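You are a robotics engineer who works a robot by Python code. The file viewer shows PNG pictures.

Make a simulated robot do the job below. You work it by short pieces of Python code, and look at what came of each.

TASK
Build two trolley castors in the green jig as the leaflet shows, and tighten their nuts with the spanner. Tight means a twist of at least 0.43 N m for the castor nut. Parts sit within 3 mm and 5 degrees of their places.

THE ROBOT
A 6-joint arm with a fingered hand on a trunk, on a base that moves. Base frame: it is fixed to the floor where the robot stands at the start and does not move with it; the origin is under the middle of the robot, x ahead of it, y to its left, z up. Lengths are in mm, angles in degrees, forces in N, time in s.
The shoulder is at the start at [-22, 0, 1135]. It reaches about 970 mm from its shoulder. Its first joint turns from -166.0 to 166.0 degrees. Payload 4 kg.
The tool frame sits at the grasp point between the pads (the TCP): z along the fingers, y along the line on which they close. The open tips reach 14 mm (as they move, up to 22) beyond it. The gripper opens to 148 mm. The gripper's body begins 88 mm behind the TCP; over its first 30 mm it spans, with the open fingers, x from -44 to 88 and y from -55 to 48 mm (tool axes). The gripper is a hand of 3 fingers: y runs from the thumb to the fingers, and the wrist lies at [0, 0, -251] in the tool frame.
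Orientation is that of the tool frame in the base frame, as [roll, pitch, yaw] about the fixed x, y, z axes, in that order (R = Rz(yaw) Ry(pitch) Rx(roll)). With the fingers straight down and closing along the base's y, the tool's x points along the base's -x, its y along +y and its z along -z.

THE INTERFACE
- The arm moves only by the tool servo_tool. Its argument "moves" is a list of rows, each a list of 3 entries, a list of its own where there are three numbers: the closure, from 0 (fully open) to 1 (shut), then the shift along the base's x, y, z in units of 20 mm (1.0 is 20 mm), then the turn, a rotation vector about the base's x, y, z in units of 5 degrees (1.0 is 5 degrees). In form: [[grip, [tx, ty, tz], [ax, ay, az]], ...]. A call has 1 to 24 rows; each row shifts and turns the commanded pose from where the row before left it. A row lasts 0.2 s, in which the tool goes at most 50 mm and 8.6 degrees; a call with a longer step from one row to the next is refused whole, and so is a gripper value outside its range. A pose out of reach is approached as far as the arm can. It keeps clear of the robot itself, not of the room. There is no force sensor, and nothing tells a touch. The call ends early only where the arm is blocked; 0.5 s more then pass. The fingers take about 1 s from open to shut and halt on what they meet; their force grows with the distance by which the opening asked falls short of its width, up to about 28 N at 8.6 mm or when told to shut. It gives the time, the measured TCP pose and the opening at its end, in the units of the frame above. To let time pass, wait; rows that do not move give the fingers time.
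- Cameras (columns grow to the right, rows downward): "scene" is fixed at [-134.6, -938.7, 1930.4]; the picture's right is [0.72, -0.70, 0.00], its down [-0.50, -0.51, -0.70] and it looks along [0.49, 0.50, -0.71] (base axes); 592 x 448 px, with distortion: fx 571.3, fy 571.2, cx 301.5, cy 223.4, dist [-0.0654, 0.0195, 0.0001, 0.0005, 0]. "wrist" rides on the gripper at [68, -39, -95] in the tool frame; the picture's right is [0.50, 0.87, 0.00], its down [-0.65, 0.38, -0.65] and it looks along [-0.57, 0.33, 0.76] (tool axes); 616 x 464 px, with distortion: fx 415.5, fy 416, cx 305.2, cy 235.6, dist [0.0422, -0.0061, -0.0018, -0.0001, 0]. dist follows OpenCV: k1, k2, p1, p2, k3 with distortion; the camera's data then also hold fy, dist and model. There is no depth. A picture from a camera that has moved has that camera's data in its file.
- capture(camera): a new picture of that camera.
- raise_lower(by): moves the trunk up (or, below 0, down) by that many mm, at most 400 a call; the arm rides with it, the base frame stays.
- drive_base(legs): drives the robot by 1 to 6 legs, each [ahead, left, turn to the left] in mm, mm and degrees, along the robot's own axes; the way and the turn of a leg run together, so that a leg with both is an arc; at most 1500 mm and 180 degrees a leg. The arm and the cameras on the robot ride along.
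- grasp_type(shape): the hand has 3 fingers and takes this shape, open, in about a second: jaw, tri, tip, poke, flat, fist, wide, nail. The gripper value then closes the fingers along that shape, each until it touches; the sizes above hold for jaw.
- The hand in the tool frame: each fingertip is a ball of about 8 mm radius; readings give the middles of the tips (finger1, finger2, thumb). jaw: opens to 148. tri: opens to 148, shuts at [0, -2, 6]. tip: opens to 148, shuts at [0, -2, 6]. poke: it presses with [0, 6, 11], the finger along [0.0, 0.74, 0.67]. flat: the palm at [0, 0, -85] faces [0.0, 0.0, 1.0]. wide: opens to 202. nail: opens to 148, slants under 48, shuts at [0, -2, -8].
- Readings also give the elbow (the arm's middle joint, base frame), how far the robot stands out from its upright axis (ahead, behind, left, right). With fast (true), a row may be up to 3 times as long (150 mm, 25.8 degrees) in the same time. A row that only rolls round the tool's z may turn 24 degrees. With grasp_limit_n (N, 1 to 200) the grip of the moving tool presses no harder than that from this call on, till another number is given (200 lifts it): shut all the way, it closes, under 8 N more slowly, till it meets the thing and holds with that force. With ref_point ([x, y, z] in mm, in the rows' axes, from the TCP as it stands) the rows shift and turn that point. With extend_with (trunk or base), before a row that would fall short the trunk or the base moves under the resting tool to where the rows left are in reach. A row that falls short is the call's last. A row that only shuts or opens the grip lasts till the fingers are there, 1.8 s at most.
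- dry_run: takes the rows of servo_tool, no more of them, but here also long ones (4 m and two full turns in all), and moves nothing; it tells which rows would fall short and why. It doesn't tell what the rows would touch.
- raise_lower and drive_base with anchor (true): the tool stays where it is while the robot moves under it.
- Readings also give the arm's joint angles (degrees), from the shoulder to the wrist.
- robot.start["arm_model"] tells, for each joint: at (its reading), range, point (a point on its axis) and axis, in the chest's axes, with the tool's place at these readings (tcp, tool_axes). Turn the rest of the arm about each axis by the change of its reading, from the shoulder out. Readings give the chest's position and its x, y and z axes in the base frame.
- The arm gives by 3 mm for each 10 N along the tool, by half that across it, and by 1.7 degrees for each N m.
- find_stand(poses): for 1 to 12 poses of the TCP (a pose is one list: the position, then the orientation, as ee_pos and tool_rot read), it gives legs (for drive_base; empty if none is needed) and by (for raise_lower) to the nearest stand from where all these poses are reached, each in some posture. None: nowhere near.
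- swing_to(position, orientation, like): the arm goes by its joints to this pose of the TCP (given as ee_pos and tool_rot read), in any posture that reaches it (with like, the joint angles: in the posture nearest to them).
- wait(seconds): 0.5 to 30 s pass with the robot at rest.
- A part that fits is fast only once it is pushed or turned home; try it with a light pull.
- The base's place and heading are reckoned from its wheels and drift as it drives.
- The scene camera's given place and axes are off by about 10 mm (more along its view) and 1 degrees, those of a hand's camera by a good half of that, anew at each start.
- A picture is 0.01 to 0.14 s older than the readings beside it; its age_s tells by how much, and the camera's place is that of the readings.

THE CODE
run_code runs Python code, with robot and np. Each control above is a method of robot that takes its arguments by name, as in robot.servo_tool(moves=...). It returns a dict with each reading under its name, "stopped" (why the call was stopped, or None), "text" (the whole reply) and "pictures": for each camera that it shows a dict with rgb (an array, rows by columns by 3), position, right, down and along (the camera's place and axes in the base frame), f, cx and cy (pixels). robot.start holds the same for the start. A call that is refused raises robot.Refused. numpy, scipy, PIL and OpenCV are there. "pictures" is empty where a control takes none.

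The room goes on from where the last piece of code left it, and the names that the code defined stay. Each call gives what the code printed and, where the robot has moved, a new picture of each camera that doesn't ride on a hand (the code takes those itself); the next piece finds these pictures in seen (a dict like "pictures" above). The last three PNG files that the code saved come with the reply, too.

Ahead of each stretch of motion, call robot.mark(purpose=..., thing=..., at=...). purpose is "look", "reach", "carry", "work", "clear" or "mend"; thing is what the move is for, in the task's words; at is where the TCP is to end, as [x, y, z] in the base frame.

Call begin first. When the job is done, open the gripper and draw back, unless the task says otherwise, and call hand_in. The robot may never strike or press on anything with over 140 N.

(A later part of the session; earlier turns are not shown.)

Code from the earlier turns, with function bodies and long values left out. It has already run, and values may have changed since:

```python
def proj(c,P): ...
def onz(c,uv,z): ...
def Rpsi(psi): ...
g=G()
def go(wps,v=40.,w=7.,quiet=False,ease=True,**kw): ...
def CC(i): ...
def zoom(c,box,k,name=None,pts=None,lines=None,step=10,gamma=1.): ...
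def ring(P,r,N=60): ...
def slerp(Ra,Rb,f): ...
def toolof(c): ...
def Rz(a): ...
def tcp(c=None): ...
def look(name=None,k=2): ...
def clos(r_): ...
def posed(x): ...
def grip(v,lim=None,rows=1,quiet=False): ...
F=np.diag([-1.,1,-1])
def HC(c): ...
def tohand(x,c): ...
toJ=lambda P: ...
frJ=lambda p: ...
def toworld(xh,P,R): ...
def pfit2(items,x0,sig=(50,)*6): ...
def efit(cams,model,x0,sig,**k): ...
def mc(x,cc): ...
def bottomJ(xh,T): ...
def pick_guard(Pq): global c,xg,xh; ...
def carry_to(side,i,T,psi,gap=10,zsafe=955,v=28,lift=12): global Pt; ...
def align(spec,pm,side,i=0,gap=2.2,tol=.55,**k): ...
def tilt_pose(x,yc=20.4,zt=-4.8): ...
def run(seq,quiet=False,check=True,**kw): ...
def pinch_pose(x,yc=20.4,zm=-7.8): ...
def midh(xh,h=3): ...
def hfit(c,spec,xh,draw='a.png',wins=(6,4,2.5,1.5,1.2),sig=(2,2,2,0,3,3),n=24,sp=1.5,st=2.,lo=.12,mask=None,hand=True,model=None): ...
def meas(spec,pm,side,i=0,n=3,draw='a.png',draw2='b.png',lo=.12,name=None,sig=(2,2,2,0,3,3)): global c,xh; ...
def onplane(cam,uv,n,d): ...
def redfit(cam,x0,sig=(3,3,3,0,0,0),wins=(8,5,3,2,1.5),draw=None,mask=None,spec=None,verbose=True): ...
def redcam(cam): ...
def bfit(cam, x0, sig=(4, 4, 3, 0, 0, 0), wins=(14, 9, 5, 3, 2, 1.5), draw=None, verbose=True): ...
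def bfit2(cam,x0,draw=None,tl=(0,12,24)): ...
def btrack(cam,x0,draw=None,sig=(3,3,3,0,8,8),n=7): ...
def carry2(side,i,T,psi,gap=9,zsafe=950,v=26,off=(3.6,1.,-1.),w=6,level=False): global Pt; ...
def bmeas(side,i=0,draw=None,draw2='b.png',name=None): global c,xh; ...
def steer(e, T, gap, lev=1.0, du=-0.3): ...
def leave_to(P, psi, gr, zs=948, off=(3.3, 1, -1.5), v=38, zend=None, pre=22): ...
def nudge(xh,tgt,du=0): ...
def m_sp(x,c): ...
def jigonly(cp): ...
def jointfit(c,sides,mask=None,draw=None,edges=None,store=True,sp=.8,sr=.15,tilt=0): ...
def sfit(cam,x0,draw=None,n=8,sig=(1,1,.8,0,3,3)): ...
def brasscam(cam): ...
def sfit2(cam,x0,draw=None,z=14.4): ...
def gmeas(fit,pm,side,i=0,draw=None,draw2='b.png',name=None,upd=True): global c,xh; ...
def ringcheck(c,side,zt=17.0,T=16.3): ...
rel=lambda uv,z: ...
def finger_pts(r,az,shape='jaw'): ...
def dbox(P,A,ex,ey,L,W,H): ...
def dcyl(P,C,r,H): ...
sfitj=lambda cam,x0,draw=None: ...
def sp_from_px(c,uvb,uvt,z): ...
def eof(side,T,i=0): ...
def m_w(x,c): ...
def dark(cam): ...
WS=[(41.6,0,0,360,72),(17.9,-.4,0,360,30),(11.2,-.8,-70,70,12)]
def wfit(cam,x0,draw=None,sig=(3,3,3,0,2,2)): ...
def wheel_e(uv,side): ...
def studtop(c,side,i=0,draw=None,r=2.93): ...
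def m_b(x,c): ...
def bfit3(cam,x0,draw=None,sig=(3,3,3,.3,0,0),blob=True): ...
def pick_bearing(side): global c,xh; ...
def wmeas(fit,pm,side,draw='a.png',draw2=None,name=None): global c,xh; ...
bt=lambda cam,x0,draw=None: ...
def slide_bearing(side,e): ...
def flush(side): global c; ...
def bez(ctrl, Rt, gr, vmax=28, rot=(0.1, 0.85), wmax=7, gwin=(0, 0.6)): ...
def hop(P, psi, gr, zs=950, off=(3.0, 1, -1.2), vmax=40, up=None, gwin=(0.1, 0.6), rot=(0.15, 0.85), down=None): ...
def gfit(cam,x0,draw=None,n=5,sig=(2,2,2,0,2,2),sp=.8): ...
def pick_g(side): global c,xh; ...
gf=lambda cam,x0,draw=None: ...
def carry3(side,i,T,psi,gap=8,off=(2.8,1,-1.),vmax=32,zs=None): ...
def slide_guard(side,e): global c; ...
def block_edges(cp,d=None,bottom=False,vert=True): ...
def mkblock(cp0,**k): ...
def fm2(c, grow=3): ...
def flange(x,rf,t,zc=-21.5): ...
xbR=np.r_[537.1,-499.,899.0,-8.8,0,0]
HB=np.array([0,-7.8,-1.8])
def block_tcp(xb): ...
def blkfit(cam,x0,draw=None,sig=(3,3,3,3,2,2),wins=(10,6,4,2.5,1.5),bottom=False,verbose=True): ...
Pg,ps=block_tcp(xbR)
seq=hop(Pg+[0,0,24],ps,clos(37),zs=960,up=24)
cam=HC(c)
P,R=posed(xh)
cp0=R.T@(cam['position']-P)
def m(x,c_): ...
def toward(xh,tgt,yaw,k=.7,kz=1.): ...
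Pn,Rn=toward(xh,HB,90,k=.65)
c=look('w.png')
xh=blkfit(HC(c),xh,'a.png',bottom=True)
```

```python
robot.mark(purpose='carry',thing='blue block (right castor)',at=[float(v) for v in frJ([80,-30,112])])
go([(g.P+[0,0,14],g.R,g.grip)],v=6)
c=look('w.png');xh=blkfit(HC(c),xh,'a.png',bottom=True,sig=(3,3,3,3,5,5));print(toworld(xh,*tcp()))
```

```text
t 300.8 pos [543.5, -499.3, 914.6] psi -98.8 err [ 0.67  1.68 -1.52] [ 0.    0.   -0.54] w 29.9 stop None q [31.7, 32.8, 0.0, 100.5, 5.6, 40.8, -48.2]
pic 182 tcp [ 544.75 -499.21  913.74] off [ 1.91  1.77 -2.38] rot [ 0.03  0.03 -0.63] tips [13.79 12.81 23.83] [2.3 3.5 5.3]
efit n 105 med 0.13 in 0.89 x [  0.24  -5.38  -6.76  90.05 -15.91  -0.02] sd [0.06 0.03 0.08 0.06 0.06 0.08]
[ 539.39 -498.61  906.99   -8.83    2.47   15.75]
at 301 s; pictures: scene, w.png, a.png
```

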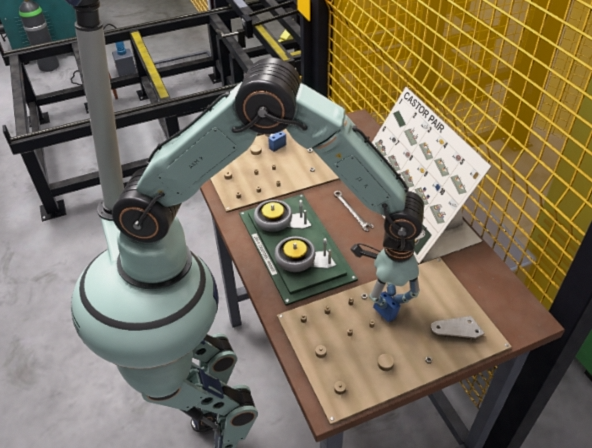

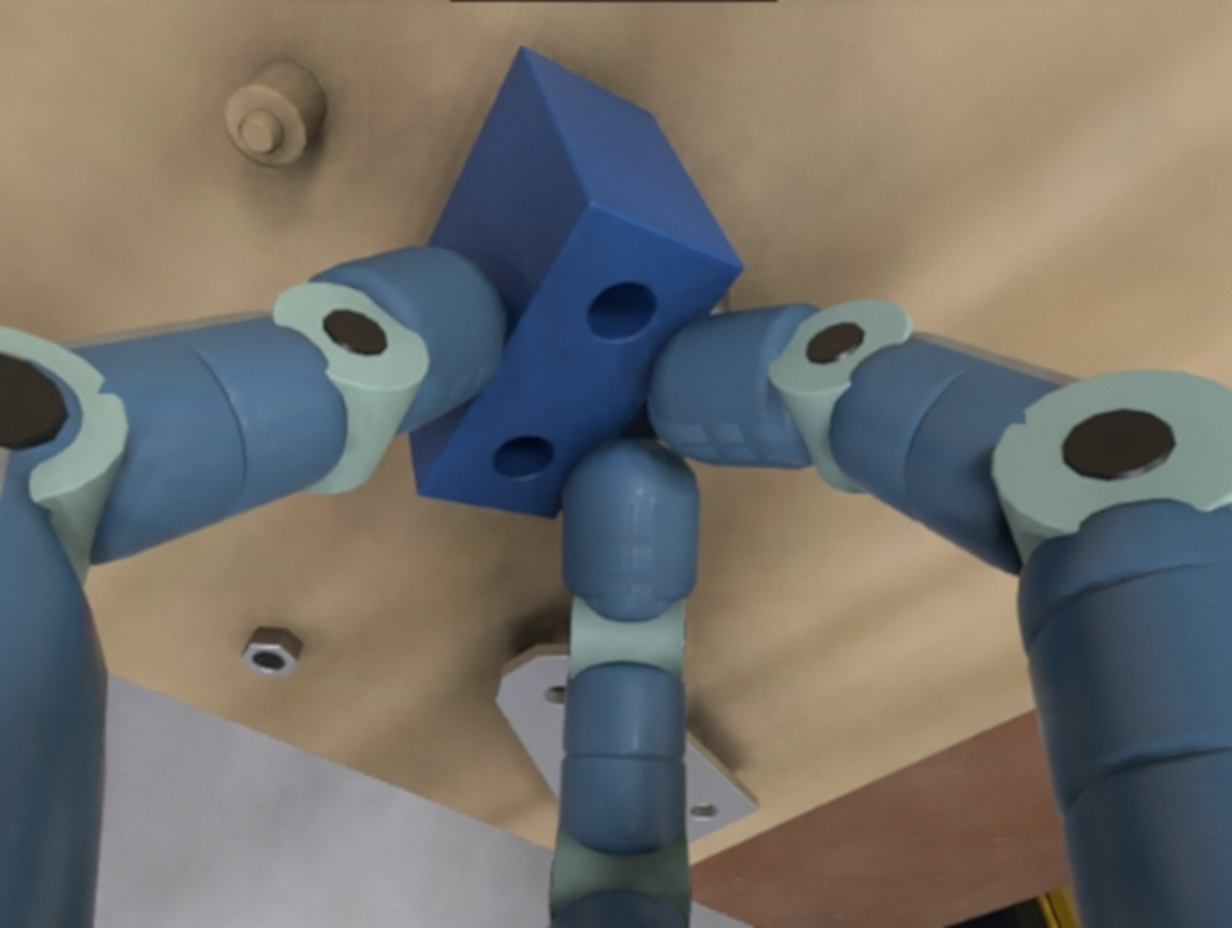

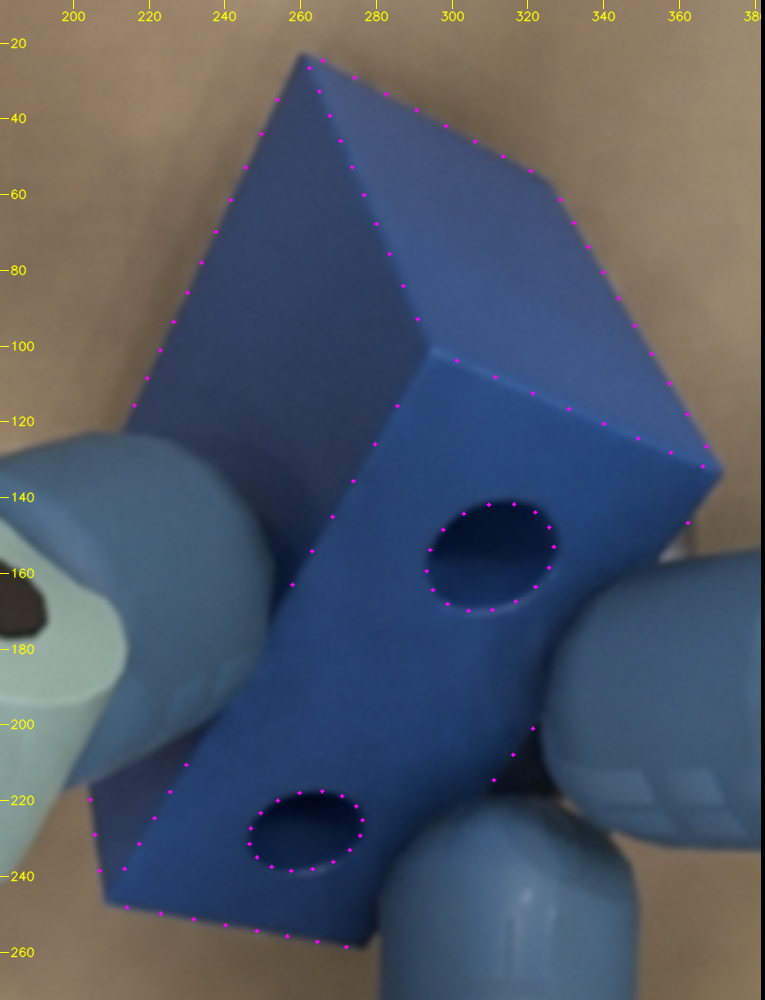

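```python
print(g.last['fingertips'])
robot.mark(purpose='mend',thing='blue block (right castor)',at=[float(v) for v in Pg])
Pt,Rt=tcp();xw=toworld(xh,Pt,Rt);Pb,Rb=posed(xw);x181=toworld(blkfit(HC(CC(180)),np.r_[0,-7.5,-1,90,0,0],bottom=True),*toolof(CC(180)))
ztray=x181[2]-43+(Pt[2]-g.last['ee_pos'][2])-(toolof(CC(180))[0][2]-899.2);print('tray in this picture',ztray,xw,x181)
low=np.array([[12,0,-43],[23,0,-40.5],[-12,0,-43.]]);R1=Rz(xw[3]);E0=Pb+Rb@low[0];E1=np.r_[(x181[:3]+R1@low[0])[:2],0]
seq=[];h0=(Pb+low@Rb.T)[:,2].min()-ztray;print('height',h0)
for fh,fr in [(.25,0),(.6,.03),(.85,.12),(.95,.3),(1,.52),(1,.75),(1,.92),(1,1)]:
    Rk=slerp(Rb,R1,fr);E=E0+(E1-E0)*min(1,(fh+fr)/1.6);Pk=E-Rk@low[0];Pk[2]+=ztray+h0*(1-fh)+.2-(Pk+low@Rk.T)[:,2].min()
    D=Rk@Rb.T;seq.append((Pk+D@(Pt-Pb)-g.off,D@g.R,g.grip));print(seq[-1][0])
run(seq)
c=look('w.png');xh=blkfit(HC(c),xh,'a.png',bottom=True,sig=(3,3,3,3,5,8));print(toworld(xh,*tcp()))
```

```text
[[9.7, 9.8, 2.3], [-8.7, 9.4, 3.5], [-1.2, -23.8, 5.3]]
efit n 127 med 0.16 in 0.93 x [ 0.02 -7.51 -1.   89.97 -0.12 -0.35] sd [0.04 0.03 0.07 0.05 0.05 0.05]
tray in this picture 854.3327873392174 [ 539.39 -498.61  906.99   -8.83    2.47   15.75] [ 537.02 -497.24  897.18   -8.81   -0.3     0.12]
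height 7.392190938080262
[ 544.36 -501.06  914.48]
[ 546.25 -501.12  911.84]
[ 547.05 -501.03  909.82]
[ 546.2  -500.72  908.98]
[ 544.71 -500.32  908.59]
[ 541.94 -499.83  908.37]
[ 539.54 -499.46  908.07]
[ 538.42 -499.28  907.89]
t 302.8 pos [537.9, -499.5, 911.2] psi -98.3 err [-0.52 -0.22  3.31] [ 0.02 -0.46 -0.02] w 28.0 stop None q [38.1, 29.6, 0.0, 111.6, 37.9, 27.9, -83.4]
pic 183 tcp [ 539.38 -497.92  909.68] off [0.97 1.36 1.8 ] rot [ 0.02 -0.24 -0.09] tips [19.72 15.94 22.6 ] [3.8 4.7 6.3]
efit n 107 med 0.19 in 0.86 x [  1.41  -3.11  -9.84  84.34 -27.98   0.47] sd [0.05 0.03 0.1  0.09 0.07 0.09]
[ 538.93 -499.3   899.37  -14.07    2.05   11.63]
at 303 s; pictures: scene, w.png, a.png
```

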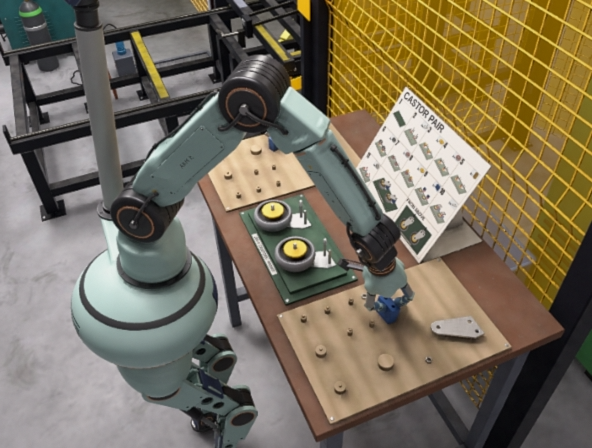

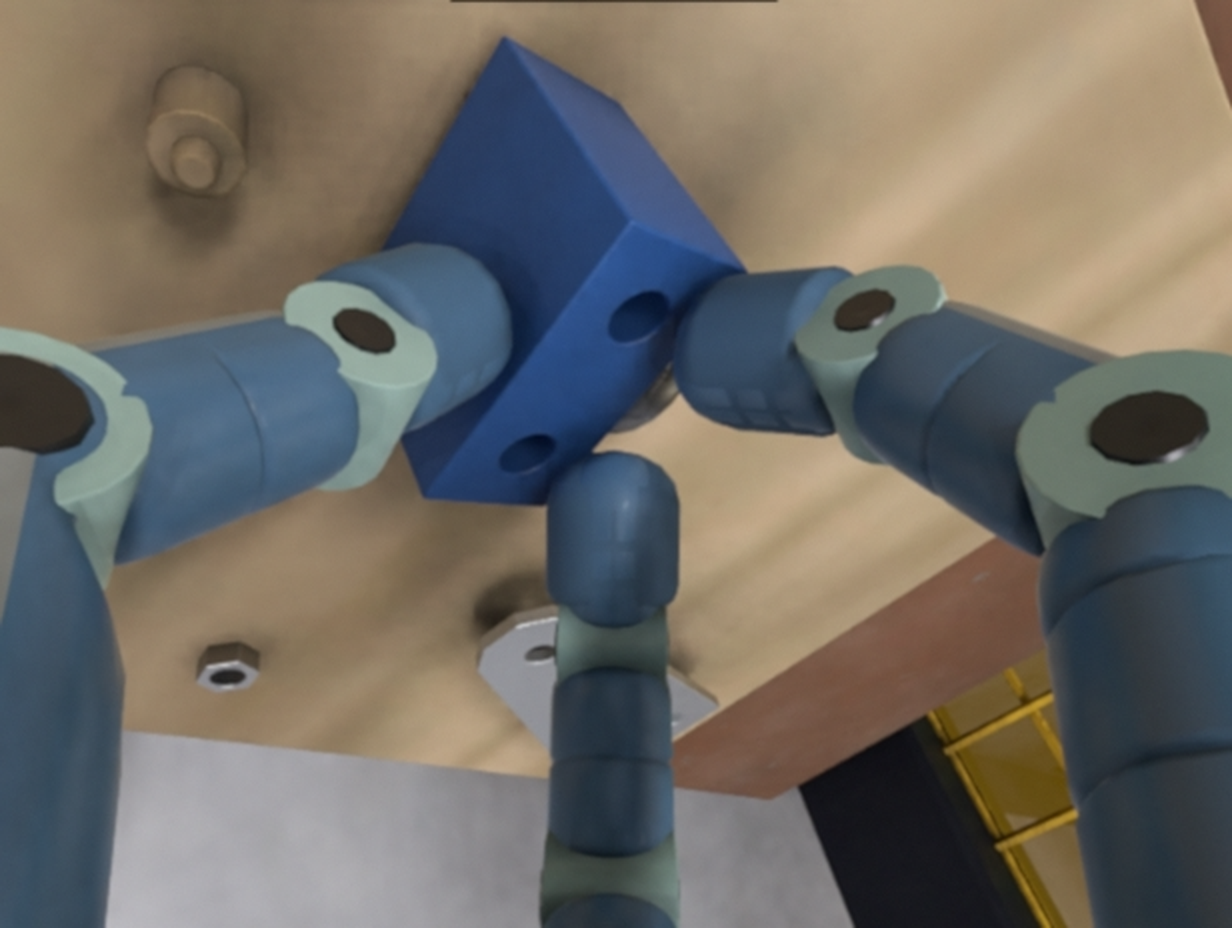

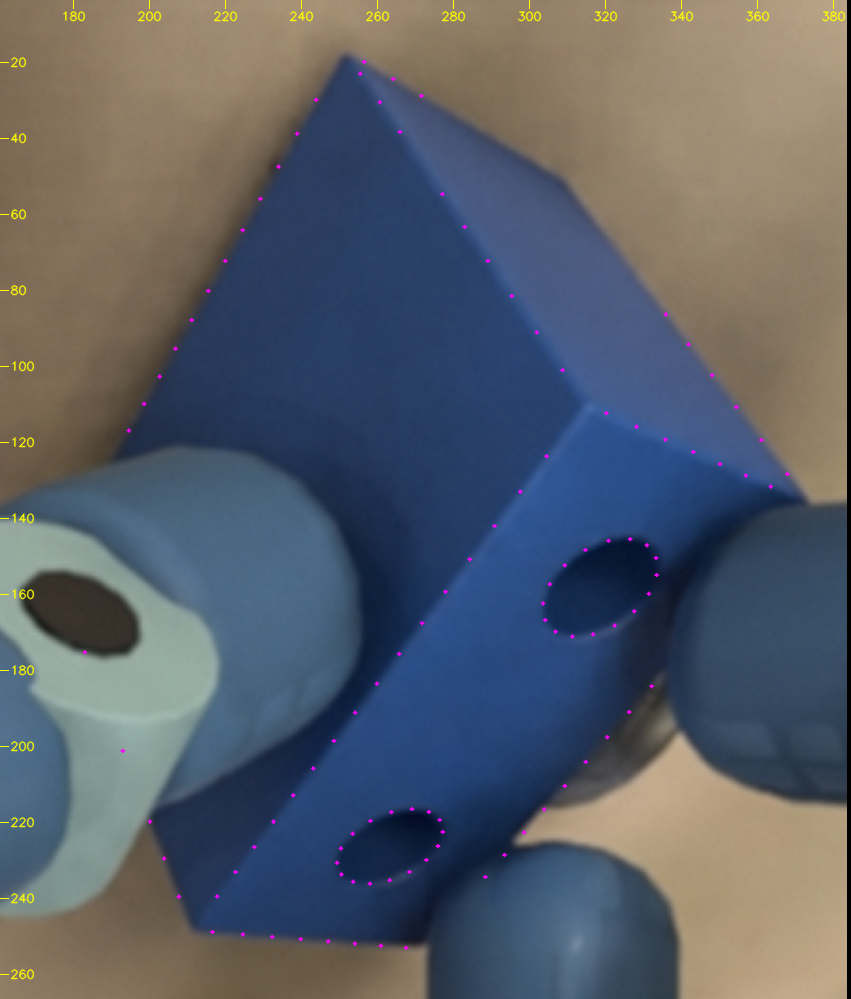

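```python
R0v=Rpsi(-101);P0=g.P.copy();Rs=g.R.copy()
seq=[(P0+[0,0,2.5],Rs,clos(27)),(P0+[0,0,5],Rs,clos(34))]+[(P0+[3.5*f,0,5+3*f],slerp(Rs,R0v,f),clos(38)) for f in (.2,.5,.8,1)]
run(seq,grasp_limit_n=12)
c=look('w.png')
best=None
for t in (0,12):
    x=blkfit(HC(c),tohand(np.r_[534+t*.4,-498.5,898+t*.1,-14,0,t],c),bottom=True,sig=(4,4,3,3,3,3));s=g.score
    if best is None or s>best[0]: best=(s,x)
xh=blkfit(HC(c),best[1],'a.png',bottom=True);print(toworld(xh,*tcp()))
```

```text
t 304.5 pos [541.5, -497.7, 914.2] psi -101.4 err [-0.42  1.58 -1.69] [-0.16  0.24 -0.4 ] w 59.7 stop None q [31.6, 32.6, 0.0, 101.0, 5.4, 40.5, -45.3]
pic 184 tcp [ 542.24 -498.04  914.07] off [ 0.33  1.24 -1.82] rot [ 0.13  0.14 -0.48] tips [38.59 36.82 38.21] [5.7 6.1 5.8]
efit n 57 med 0.29 in 0.81 x [  1.54  -5.31 -15.83  88.48  -5.09  -0.27] sd [0.08 0.09 0.18 0.2  0.13 0.08]
efit n 59 med 0.28 in 0.69 x [  0.81  -5.05 -14.48  88.79 -11.99  -0.72] sd [0.11 0.09 0.28 0.14 0.12 0.12]
efit n 57 med 0.38 in 0.70 x [  1.88  -4.28 -17.03  88.98  -6.45  -0.09] sd [0.1  0.09 0.23 0.16 0.12 0.12]
[ 537.63 -498.99  897.04  -12.5     1.33    6.48]
at 304 s; pictures: scene, w.png, a.png
```

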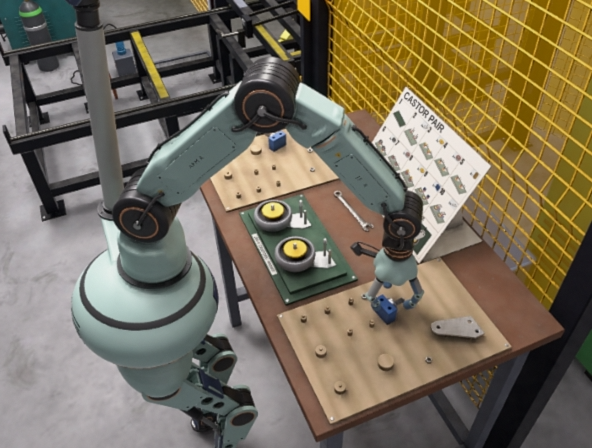

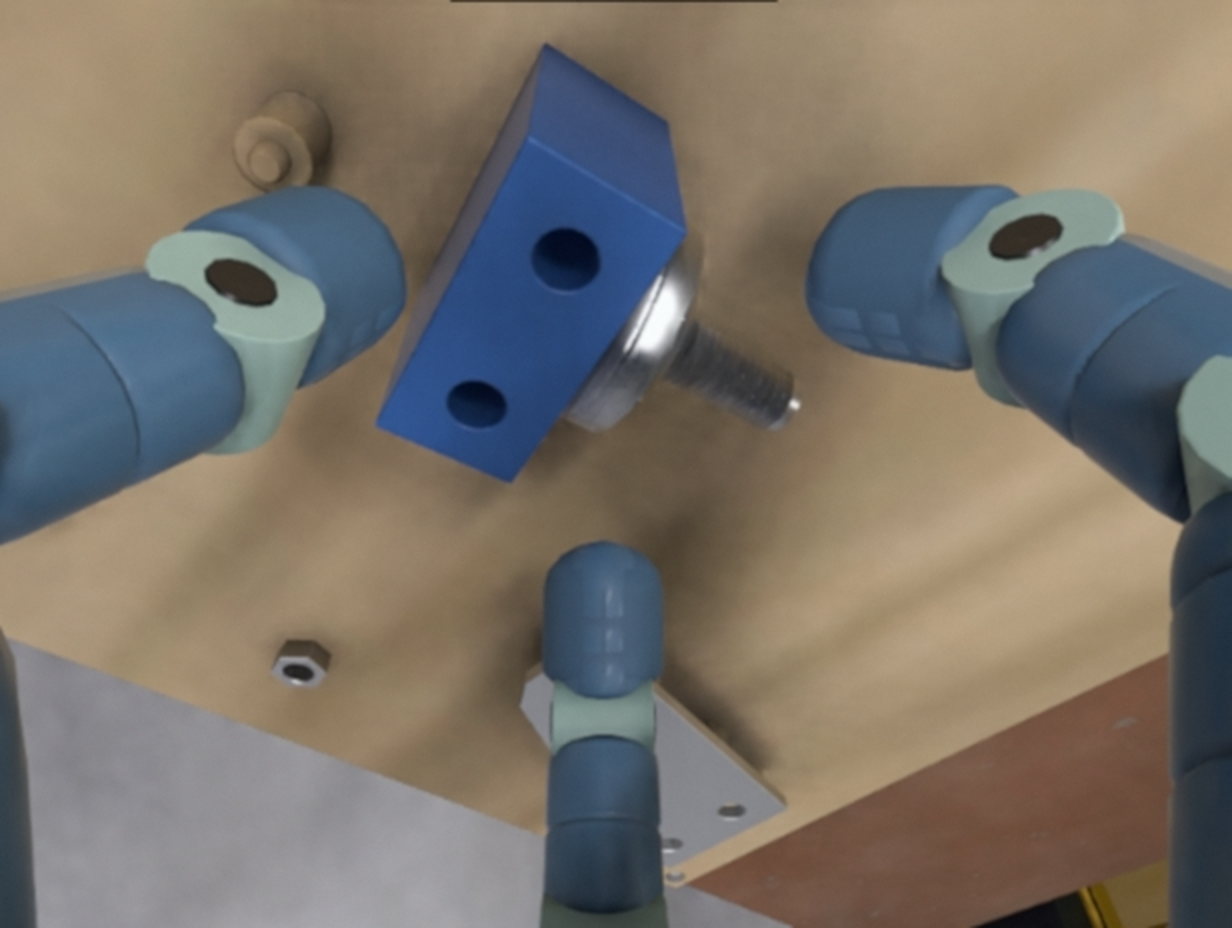

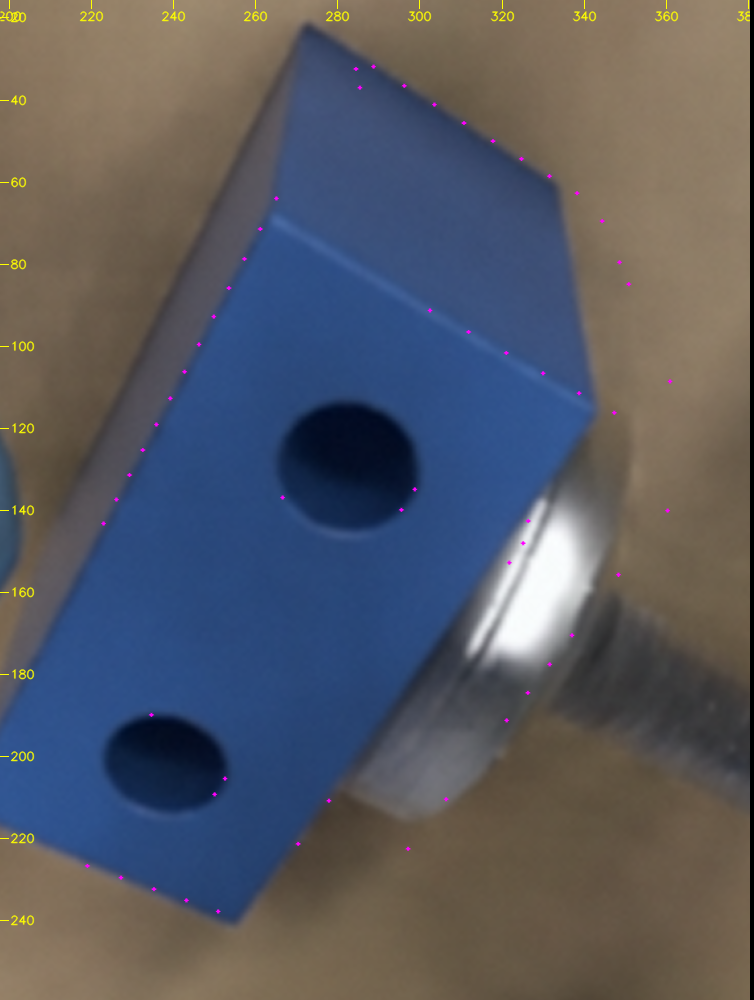

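```python
x0=pfit2([(HC(c),[0,14,0],(283,129),1),(HC(c),[0,-14,0],(238,202),1),(HC(c),[-12,26,0],(264,68),1),(HC(c),[12,26,0],(343,115),1),(HC(c),[12,-26,0],(255,241),1)],[0,-10,-16,89,0,0],(20,20,20,20,1,1))
xh=blkfit(HC(c),x0,'a.png',bottom=True);xbR=toworld(xh,*tcp());print(xbR,toJ(xbR[:3]))
print(WS)
# wheel profile check: picture 177
cc=CC(177);Pw=np.array([550.85,-102.36,908.42])
zoom(cc,(140,0,480,300),3,'b.png',lines=[proj(cc,ring(Pw+[0,0,z],r)) for r,z in [(44,0),(48,-4),(50,-10)]],step=20);
```

```text
pfit [  2.23 -12.99 -17.28  89.2   -0.29  -0.54] res [-0.6  0.7  0.3 -0.6 -0.1 -0.5  0.3  0.3  0.2  0.1]
efit n 130 med 0.18 in 0.95 x [  1.51 -13.38 -15.8   89.42   0.07  -0.28] sd [0.04 0.03 0.09 0.05 0.05 0.06]
[ 528.8  -496.81  898.3   -12.06   -0.16    0.13] [ 124.48 -226.86   29.62]
[(41.6, 0, 0, 360, 72), (17.9, -0.4, 0, 360, 30), (11.2, -0.8, -70, 70, 12)]
at 304 s; pictures: a.png, b.png
```

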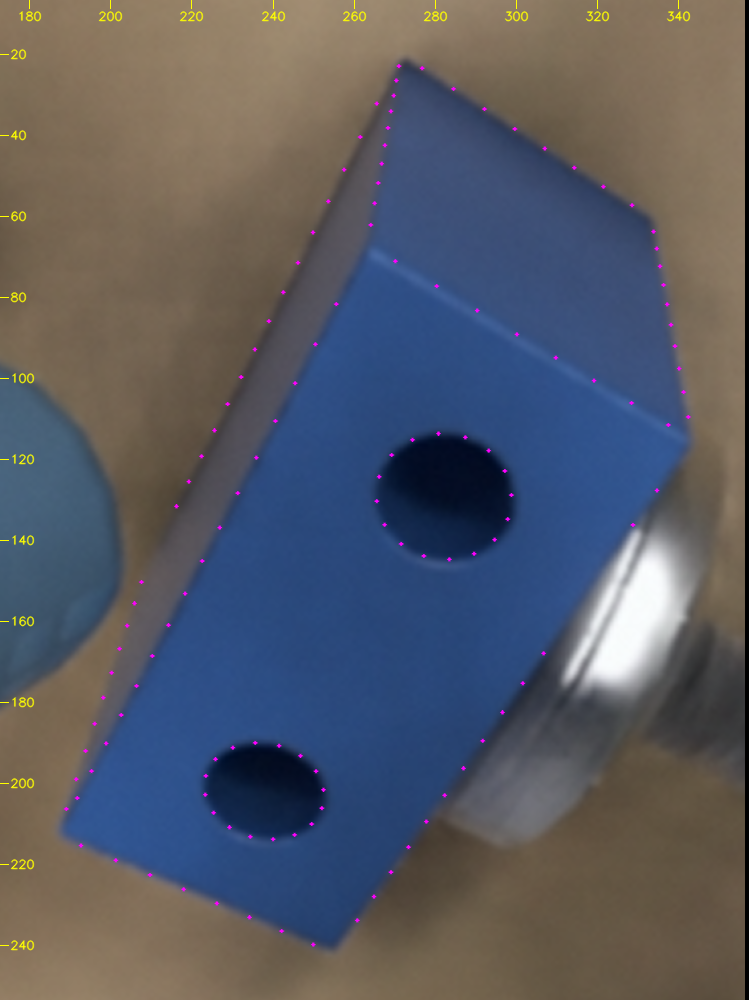

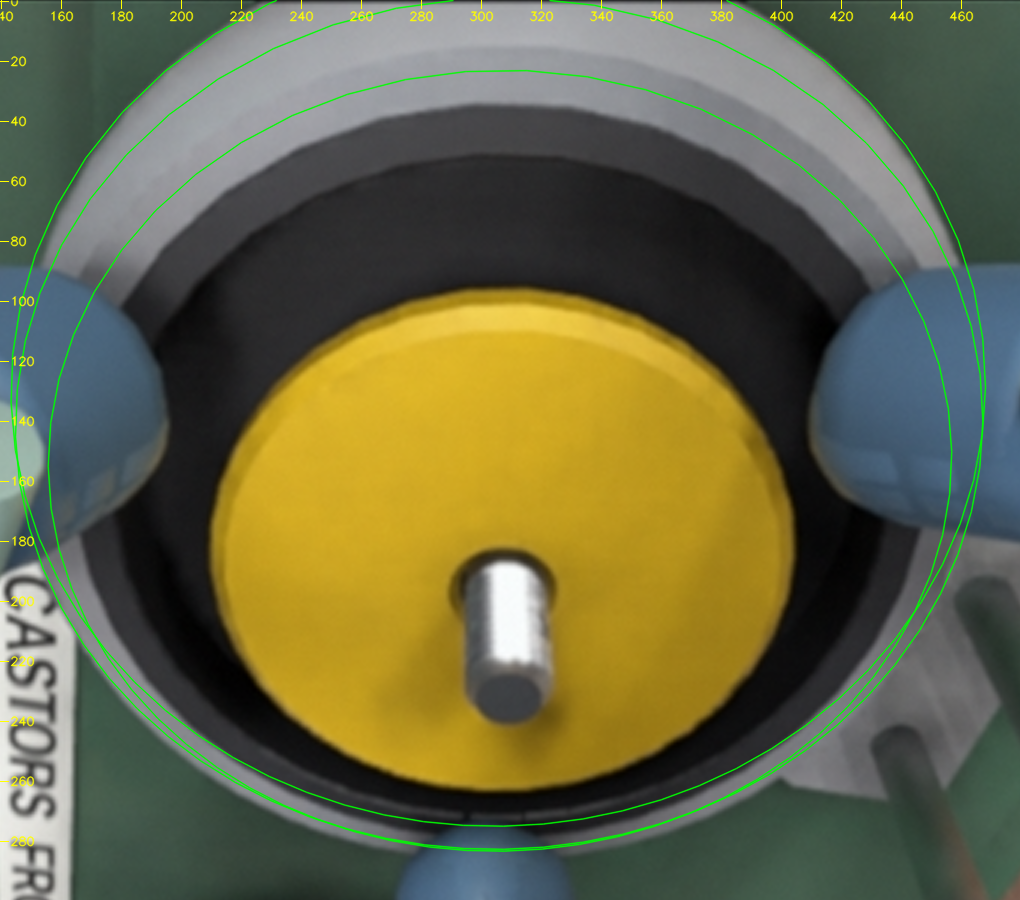

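```python
zt=xbR[2]-43
for uv,z in [((136,77),zt+20),((133,80),zt+24),((117.5,74),zt+20),((154,80),zt+20),((143,62),zt)]:
    print(toJ(onz(c,uv,z)))
zoom(c,(100,30,220,130),8,'a.png',lines=[proj(c,ring(frJ([84,-239,0])*[1,1,0]+[0,0,zt+z],r)) for r,z in [(6.5,0),(6.5,20),(3.5,24)]]);
HB=np.array([0,-7.5,12.3]);Pg,ps=block_tcp(xbR)
fp=finger_pts(34,-90+ps)+Pg;fp[:,2]-=zt;print(dcyl(fp,frJ([84,-239,0])[:2],7,20).min(),dcyl(fp,frJ([84,-239,0])[:2],3.7,24.5).min())
```

```text
[  85.04 -237.72    6.62]
[  85.01 -236.98   10.62]
[  80.56 -240.48    6.62]
[  89.48 -235.03    6.62]
[  83.42 -242.06  -13.38]
10.217152378474495 10.06838810438996
at 304 s; pictures: a.png
```

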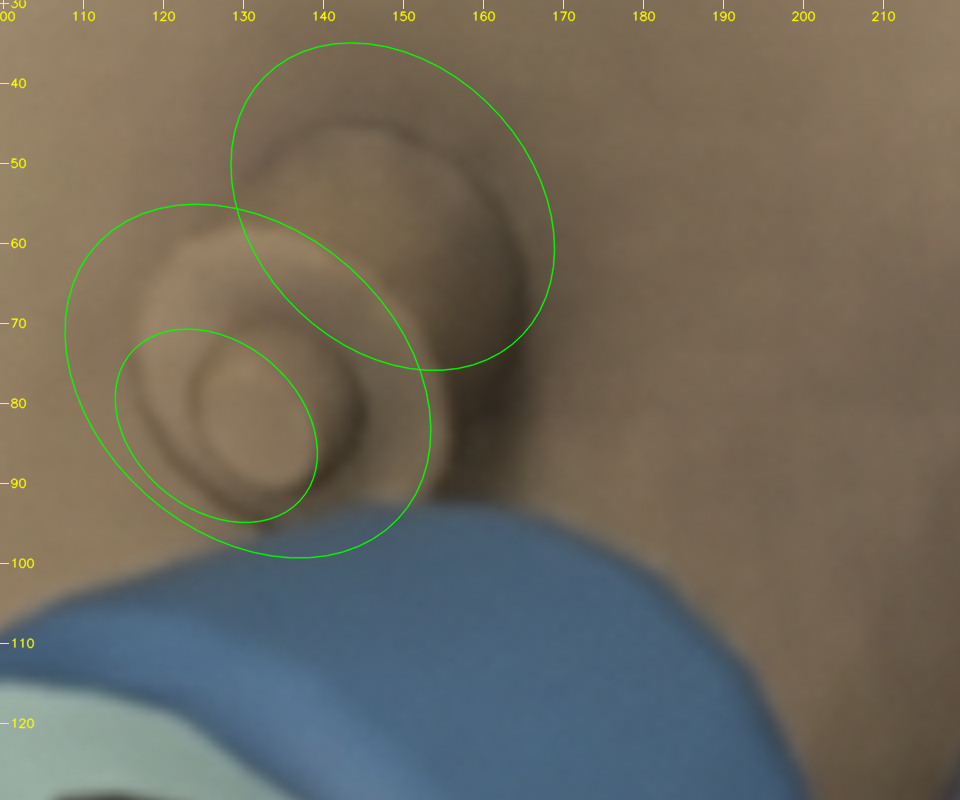

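```python
robot.mark(purpose='mend',thing='blue block (right castor)',at=[float(v) for v in Pg])
Pn,Rn=toward(xh,np.r_[HB[:2],-1],90,k=.85)
go([(Pn+[0,0,6],Rn,clos(35)),(Pn,Rn,clos(35))],v=6)
c=look();xh=blkfit(HC(c),np.r_[HB[:2],-1,90,0,0],bottom=True)
assert abs(xh[0])<2.2 and abs(xh[1]-HB[1])<2.5
Pn,Rn=toward(xh,HB,90,k=.6)
go([(Pn+[0,0,8],Rn,clos(34.5)),(Pn,Rn,clos(34.5))],v=5)
c=look('w.png');xh=blkfit(HC(c),np.r_[HB,90,0,0],'a.png',bottom=True)
```

```text
t 305.8 pos [535.9, -495.6, 900.0] psi -101.8 err [-0.87  3.99 -1.08] [-0.1   0.02 -0.34] w 53.3 stop None q [32.0, 33.7, 0.0, 102.0, 5.8, 38.3, -45.9]
pic 185 tcp [ 537.04 -496.57  898.67] off [ 0.27  3.01 -2.41] rot [ 0.02  0.01 -0.34] tips [34.72 36.13 35.31] [5.8 6.  6.2]
efit n 132 med 0.16 in 0.93 x [ 0.58 -7.66 -0.65 89.67  0.   -0.29] sd [0.04 0.03 0.07 0.05 0.05 0.05]
t 307.0 pos [536.0, -498.3, 886.3] psi -101.8 err [-0.6   1.61 -1.83] [-0.1   0.02 -0.07] w 52.4 stop None q [32.0, 35.3, 0.0, 101.9, 6.0, 36.9, -46.1]
pic 186 tcp [ 536.69 -499.39  887.21] off [ 0.09  0.51 -0.93] rot [-0.02  0.04 -0.24] tips [34.72 34.38 33.9 ] [5.8 5.3 5.7]
efit n 125 med 0.15 in 0.95 x [-0.14 -7.75 12.05 89.62 -0.08 -0.31] sd [0.04 0.03 0.06 0.04 0.05 0.05]
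at 307 s; pictures: scene, w.png, a.png
```

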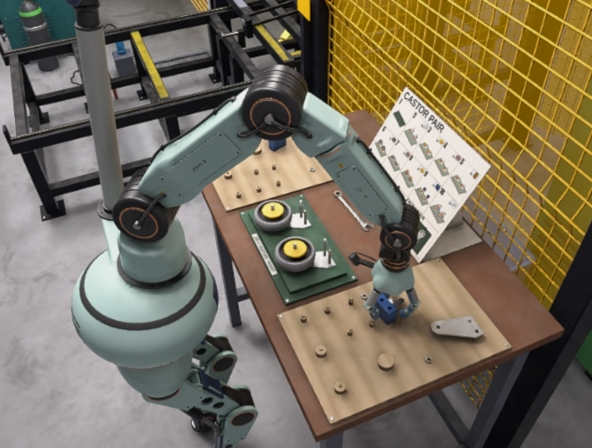

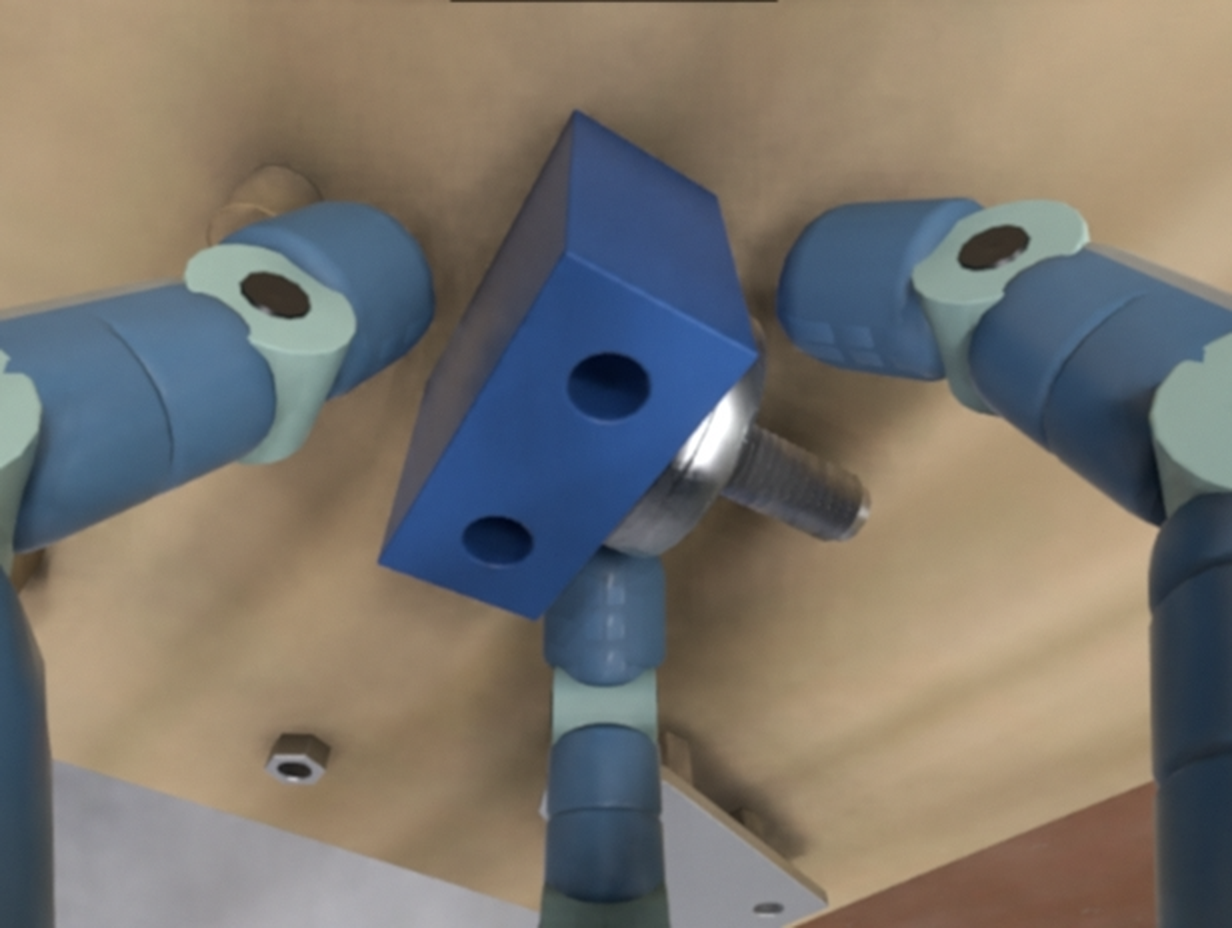

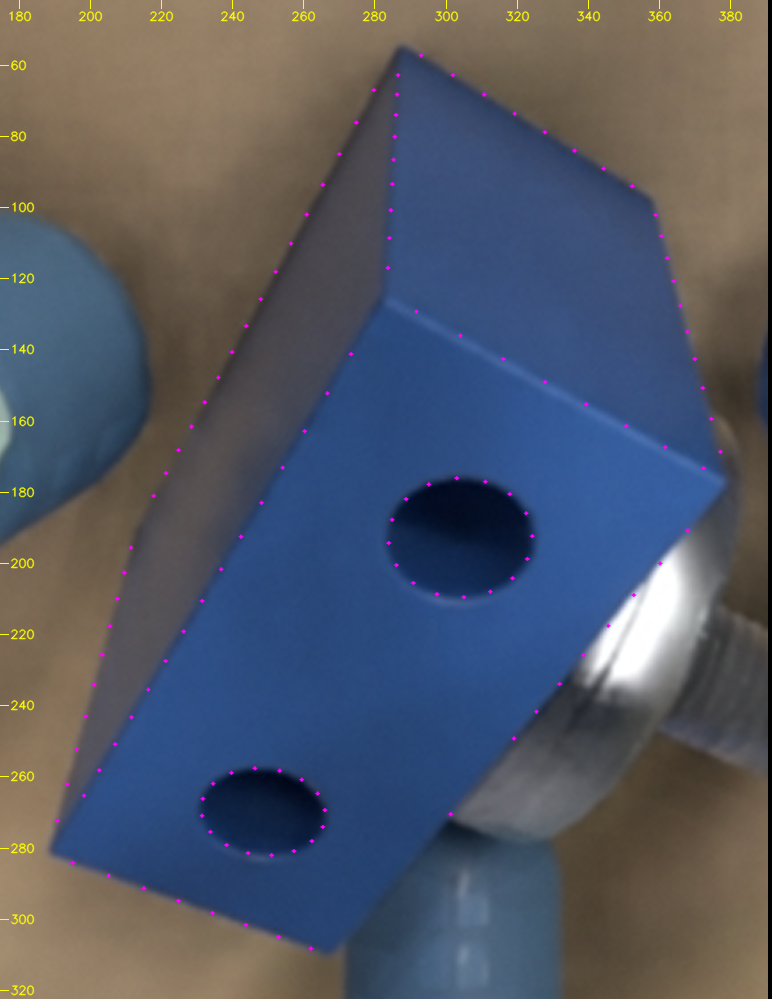

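```python
grip(clos(23),10)
c=look('w.png');xh=blkfit(HC(c),xh,'a.png',bottom=True);print(g.last['fingertips'])
```

```text
t 308.2 pos [535.8, -498.5, 886.5] psi -101.8 err [-0.8   1.41 -1.63] [-0.1   0.02 -0.07] w 39.1 stop None q [32.0, 35.3, 0.0, 101.9, 6.0, 36.9, -46.1]
pic 187 tcp [ 536.4  -499.53  887.34] off [-0.21  0.38 -0.8 ] rot [-0.04  0.03 -0.24] tips [27.41 26.97 24.6 ] [4.5 5.3 5.3]
efit n 108 med 0.16 in 0.96 x [-0.29 -5.33 12.73 89.19 -2.4  -0.29] sd [0.04 0.03 0.06 0.05 0.06 0.05]
[[24.5, 12.3, 4.5], [-24.0, 12.3, 5.3], [-0.3, -24.6, 5.3]]
at 308 s; pictures: scene, w.png, a.png
```

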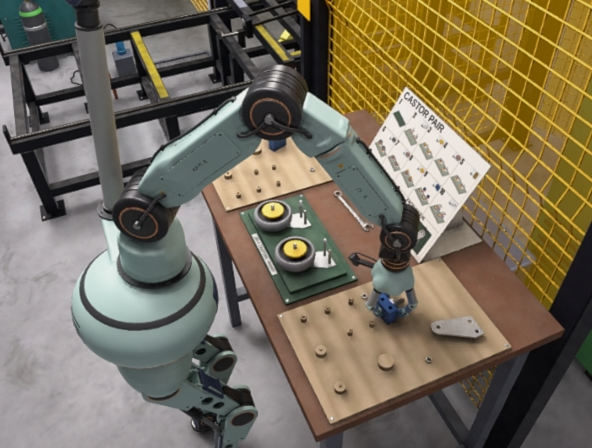

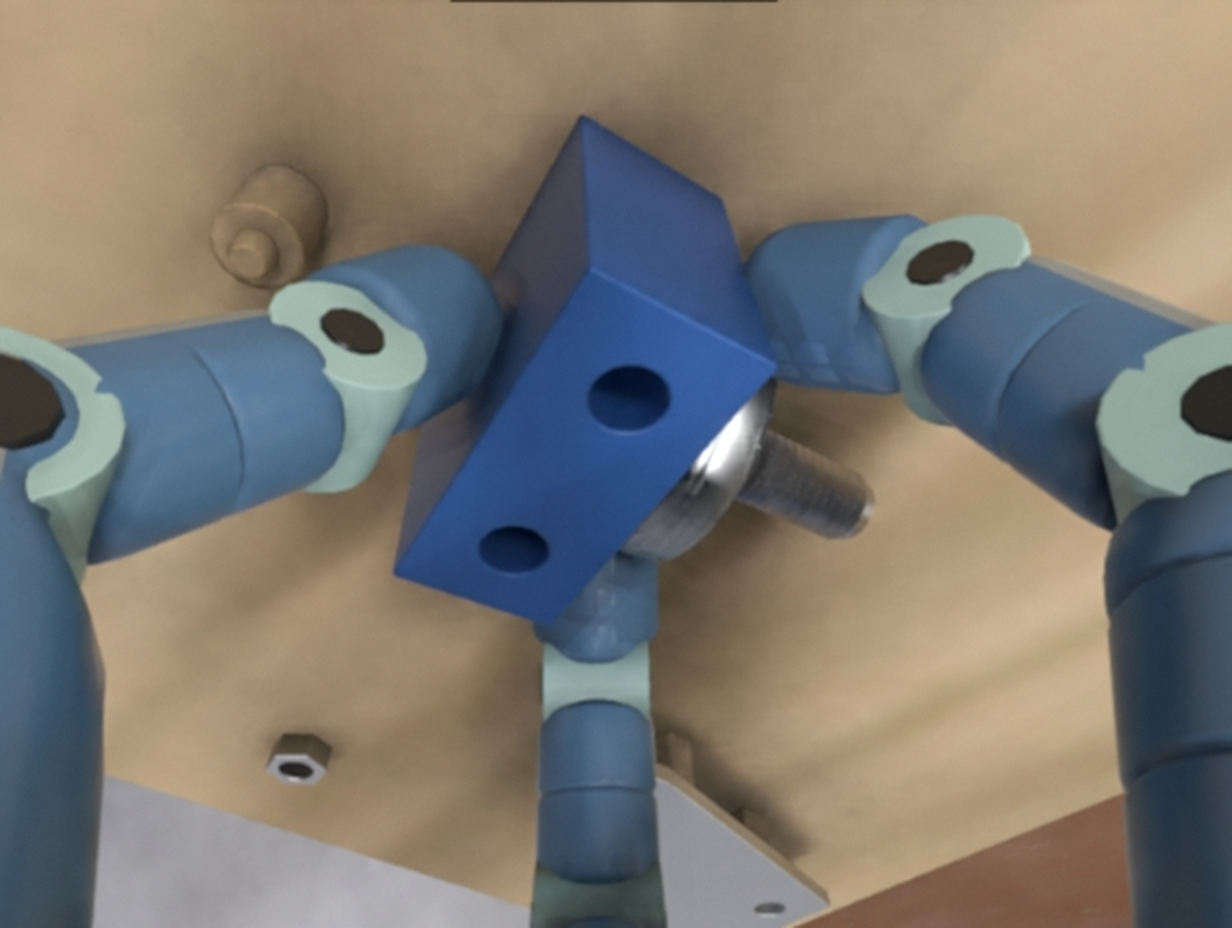

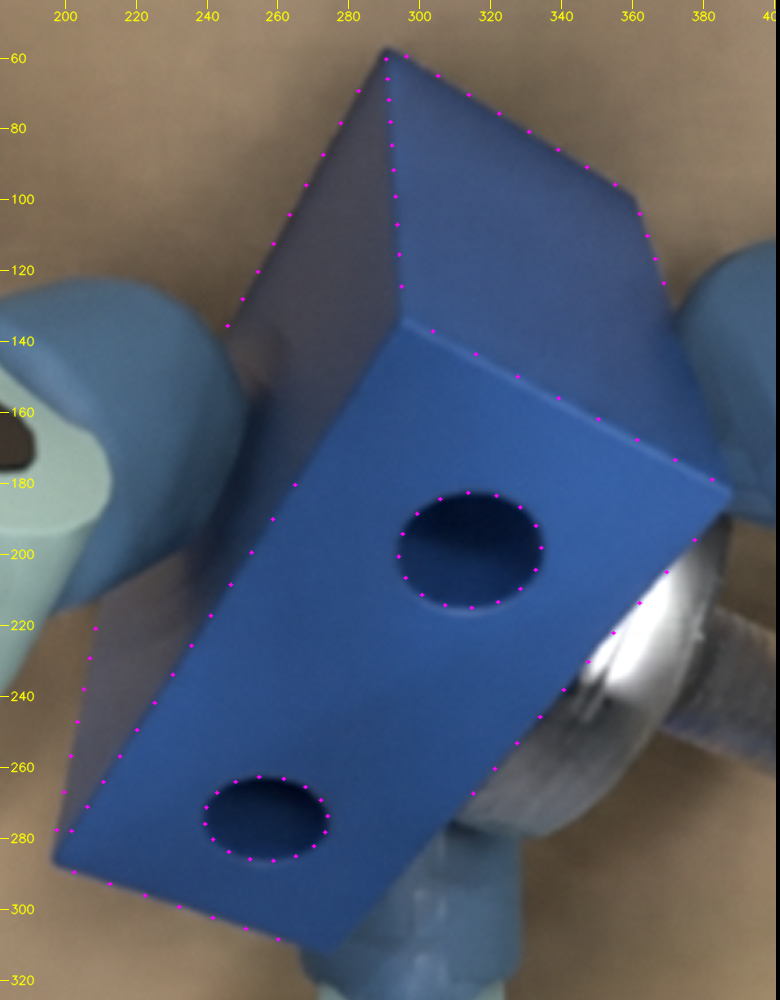

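```python
robot.mark(purpose='carry',thing='blue block (right castor)',at=[float(v) for v in frJ([77,-30,100])])
go([(g.P+[0,0,10],g.R,g.grip)],v=5)
c=look('w.png');xh=blkfit(HC(c),xh,'a.png',bottom=True,sig=(3,3,3,3,5,5));print(toworld(xh,*tcp()),g.last['fingertips'])
```

```text
t 309.1 pos [536.6, -500.0, 895.1] psi -101.8 err [-0.   -0.09 -3.03] [-0.1   0.02 -0.07] w 39.0 stop None q [32.0, 34.4, 0.0, 101.6, 5.9, 38.2, -45.9]
pic 188 tcp [ 538.23 -499.56  895.77] off [ 1.63  0.35 -2.37] rot [-0.09  0.1  -0.12] tips [27.41 28.   24.6 ] [4.5 4.5 5.3]
efit n 106 med 0.15 in 0.95 x [-0.39 -4.82 12.43 89.56 -2.5  -0.5 ] sd [0.04 0.03 0.06 0.06 0.06 0.05]
[ 533.62 -498.17  908.2   -12.3    -0.06    2.66] [[24.5, 12.3, 4.5], [-25.0, 12.6, 4.5], [-0.3, -24.6, 5.3]]
at 309 s; pictures: scene, w.png, a.png
```

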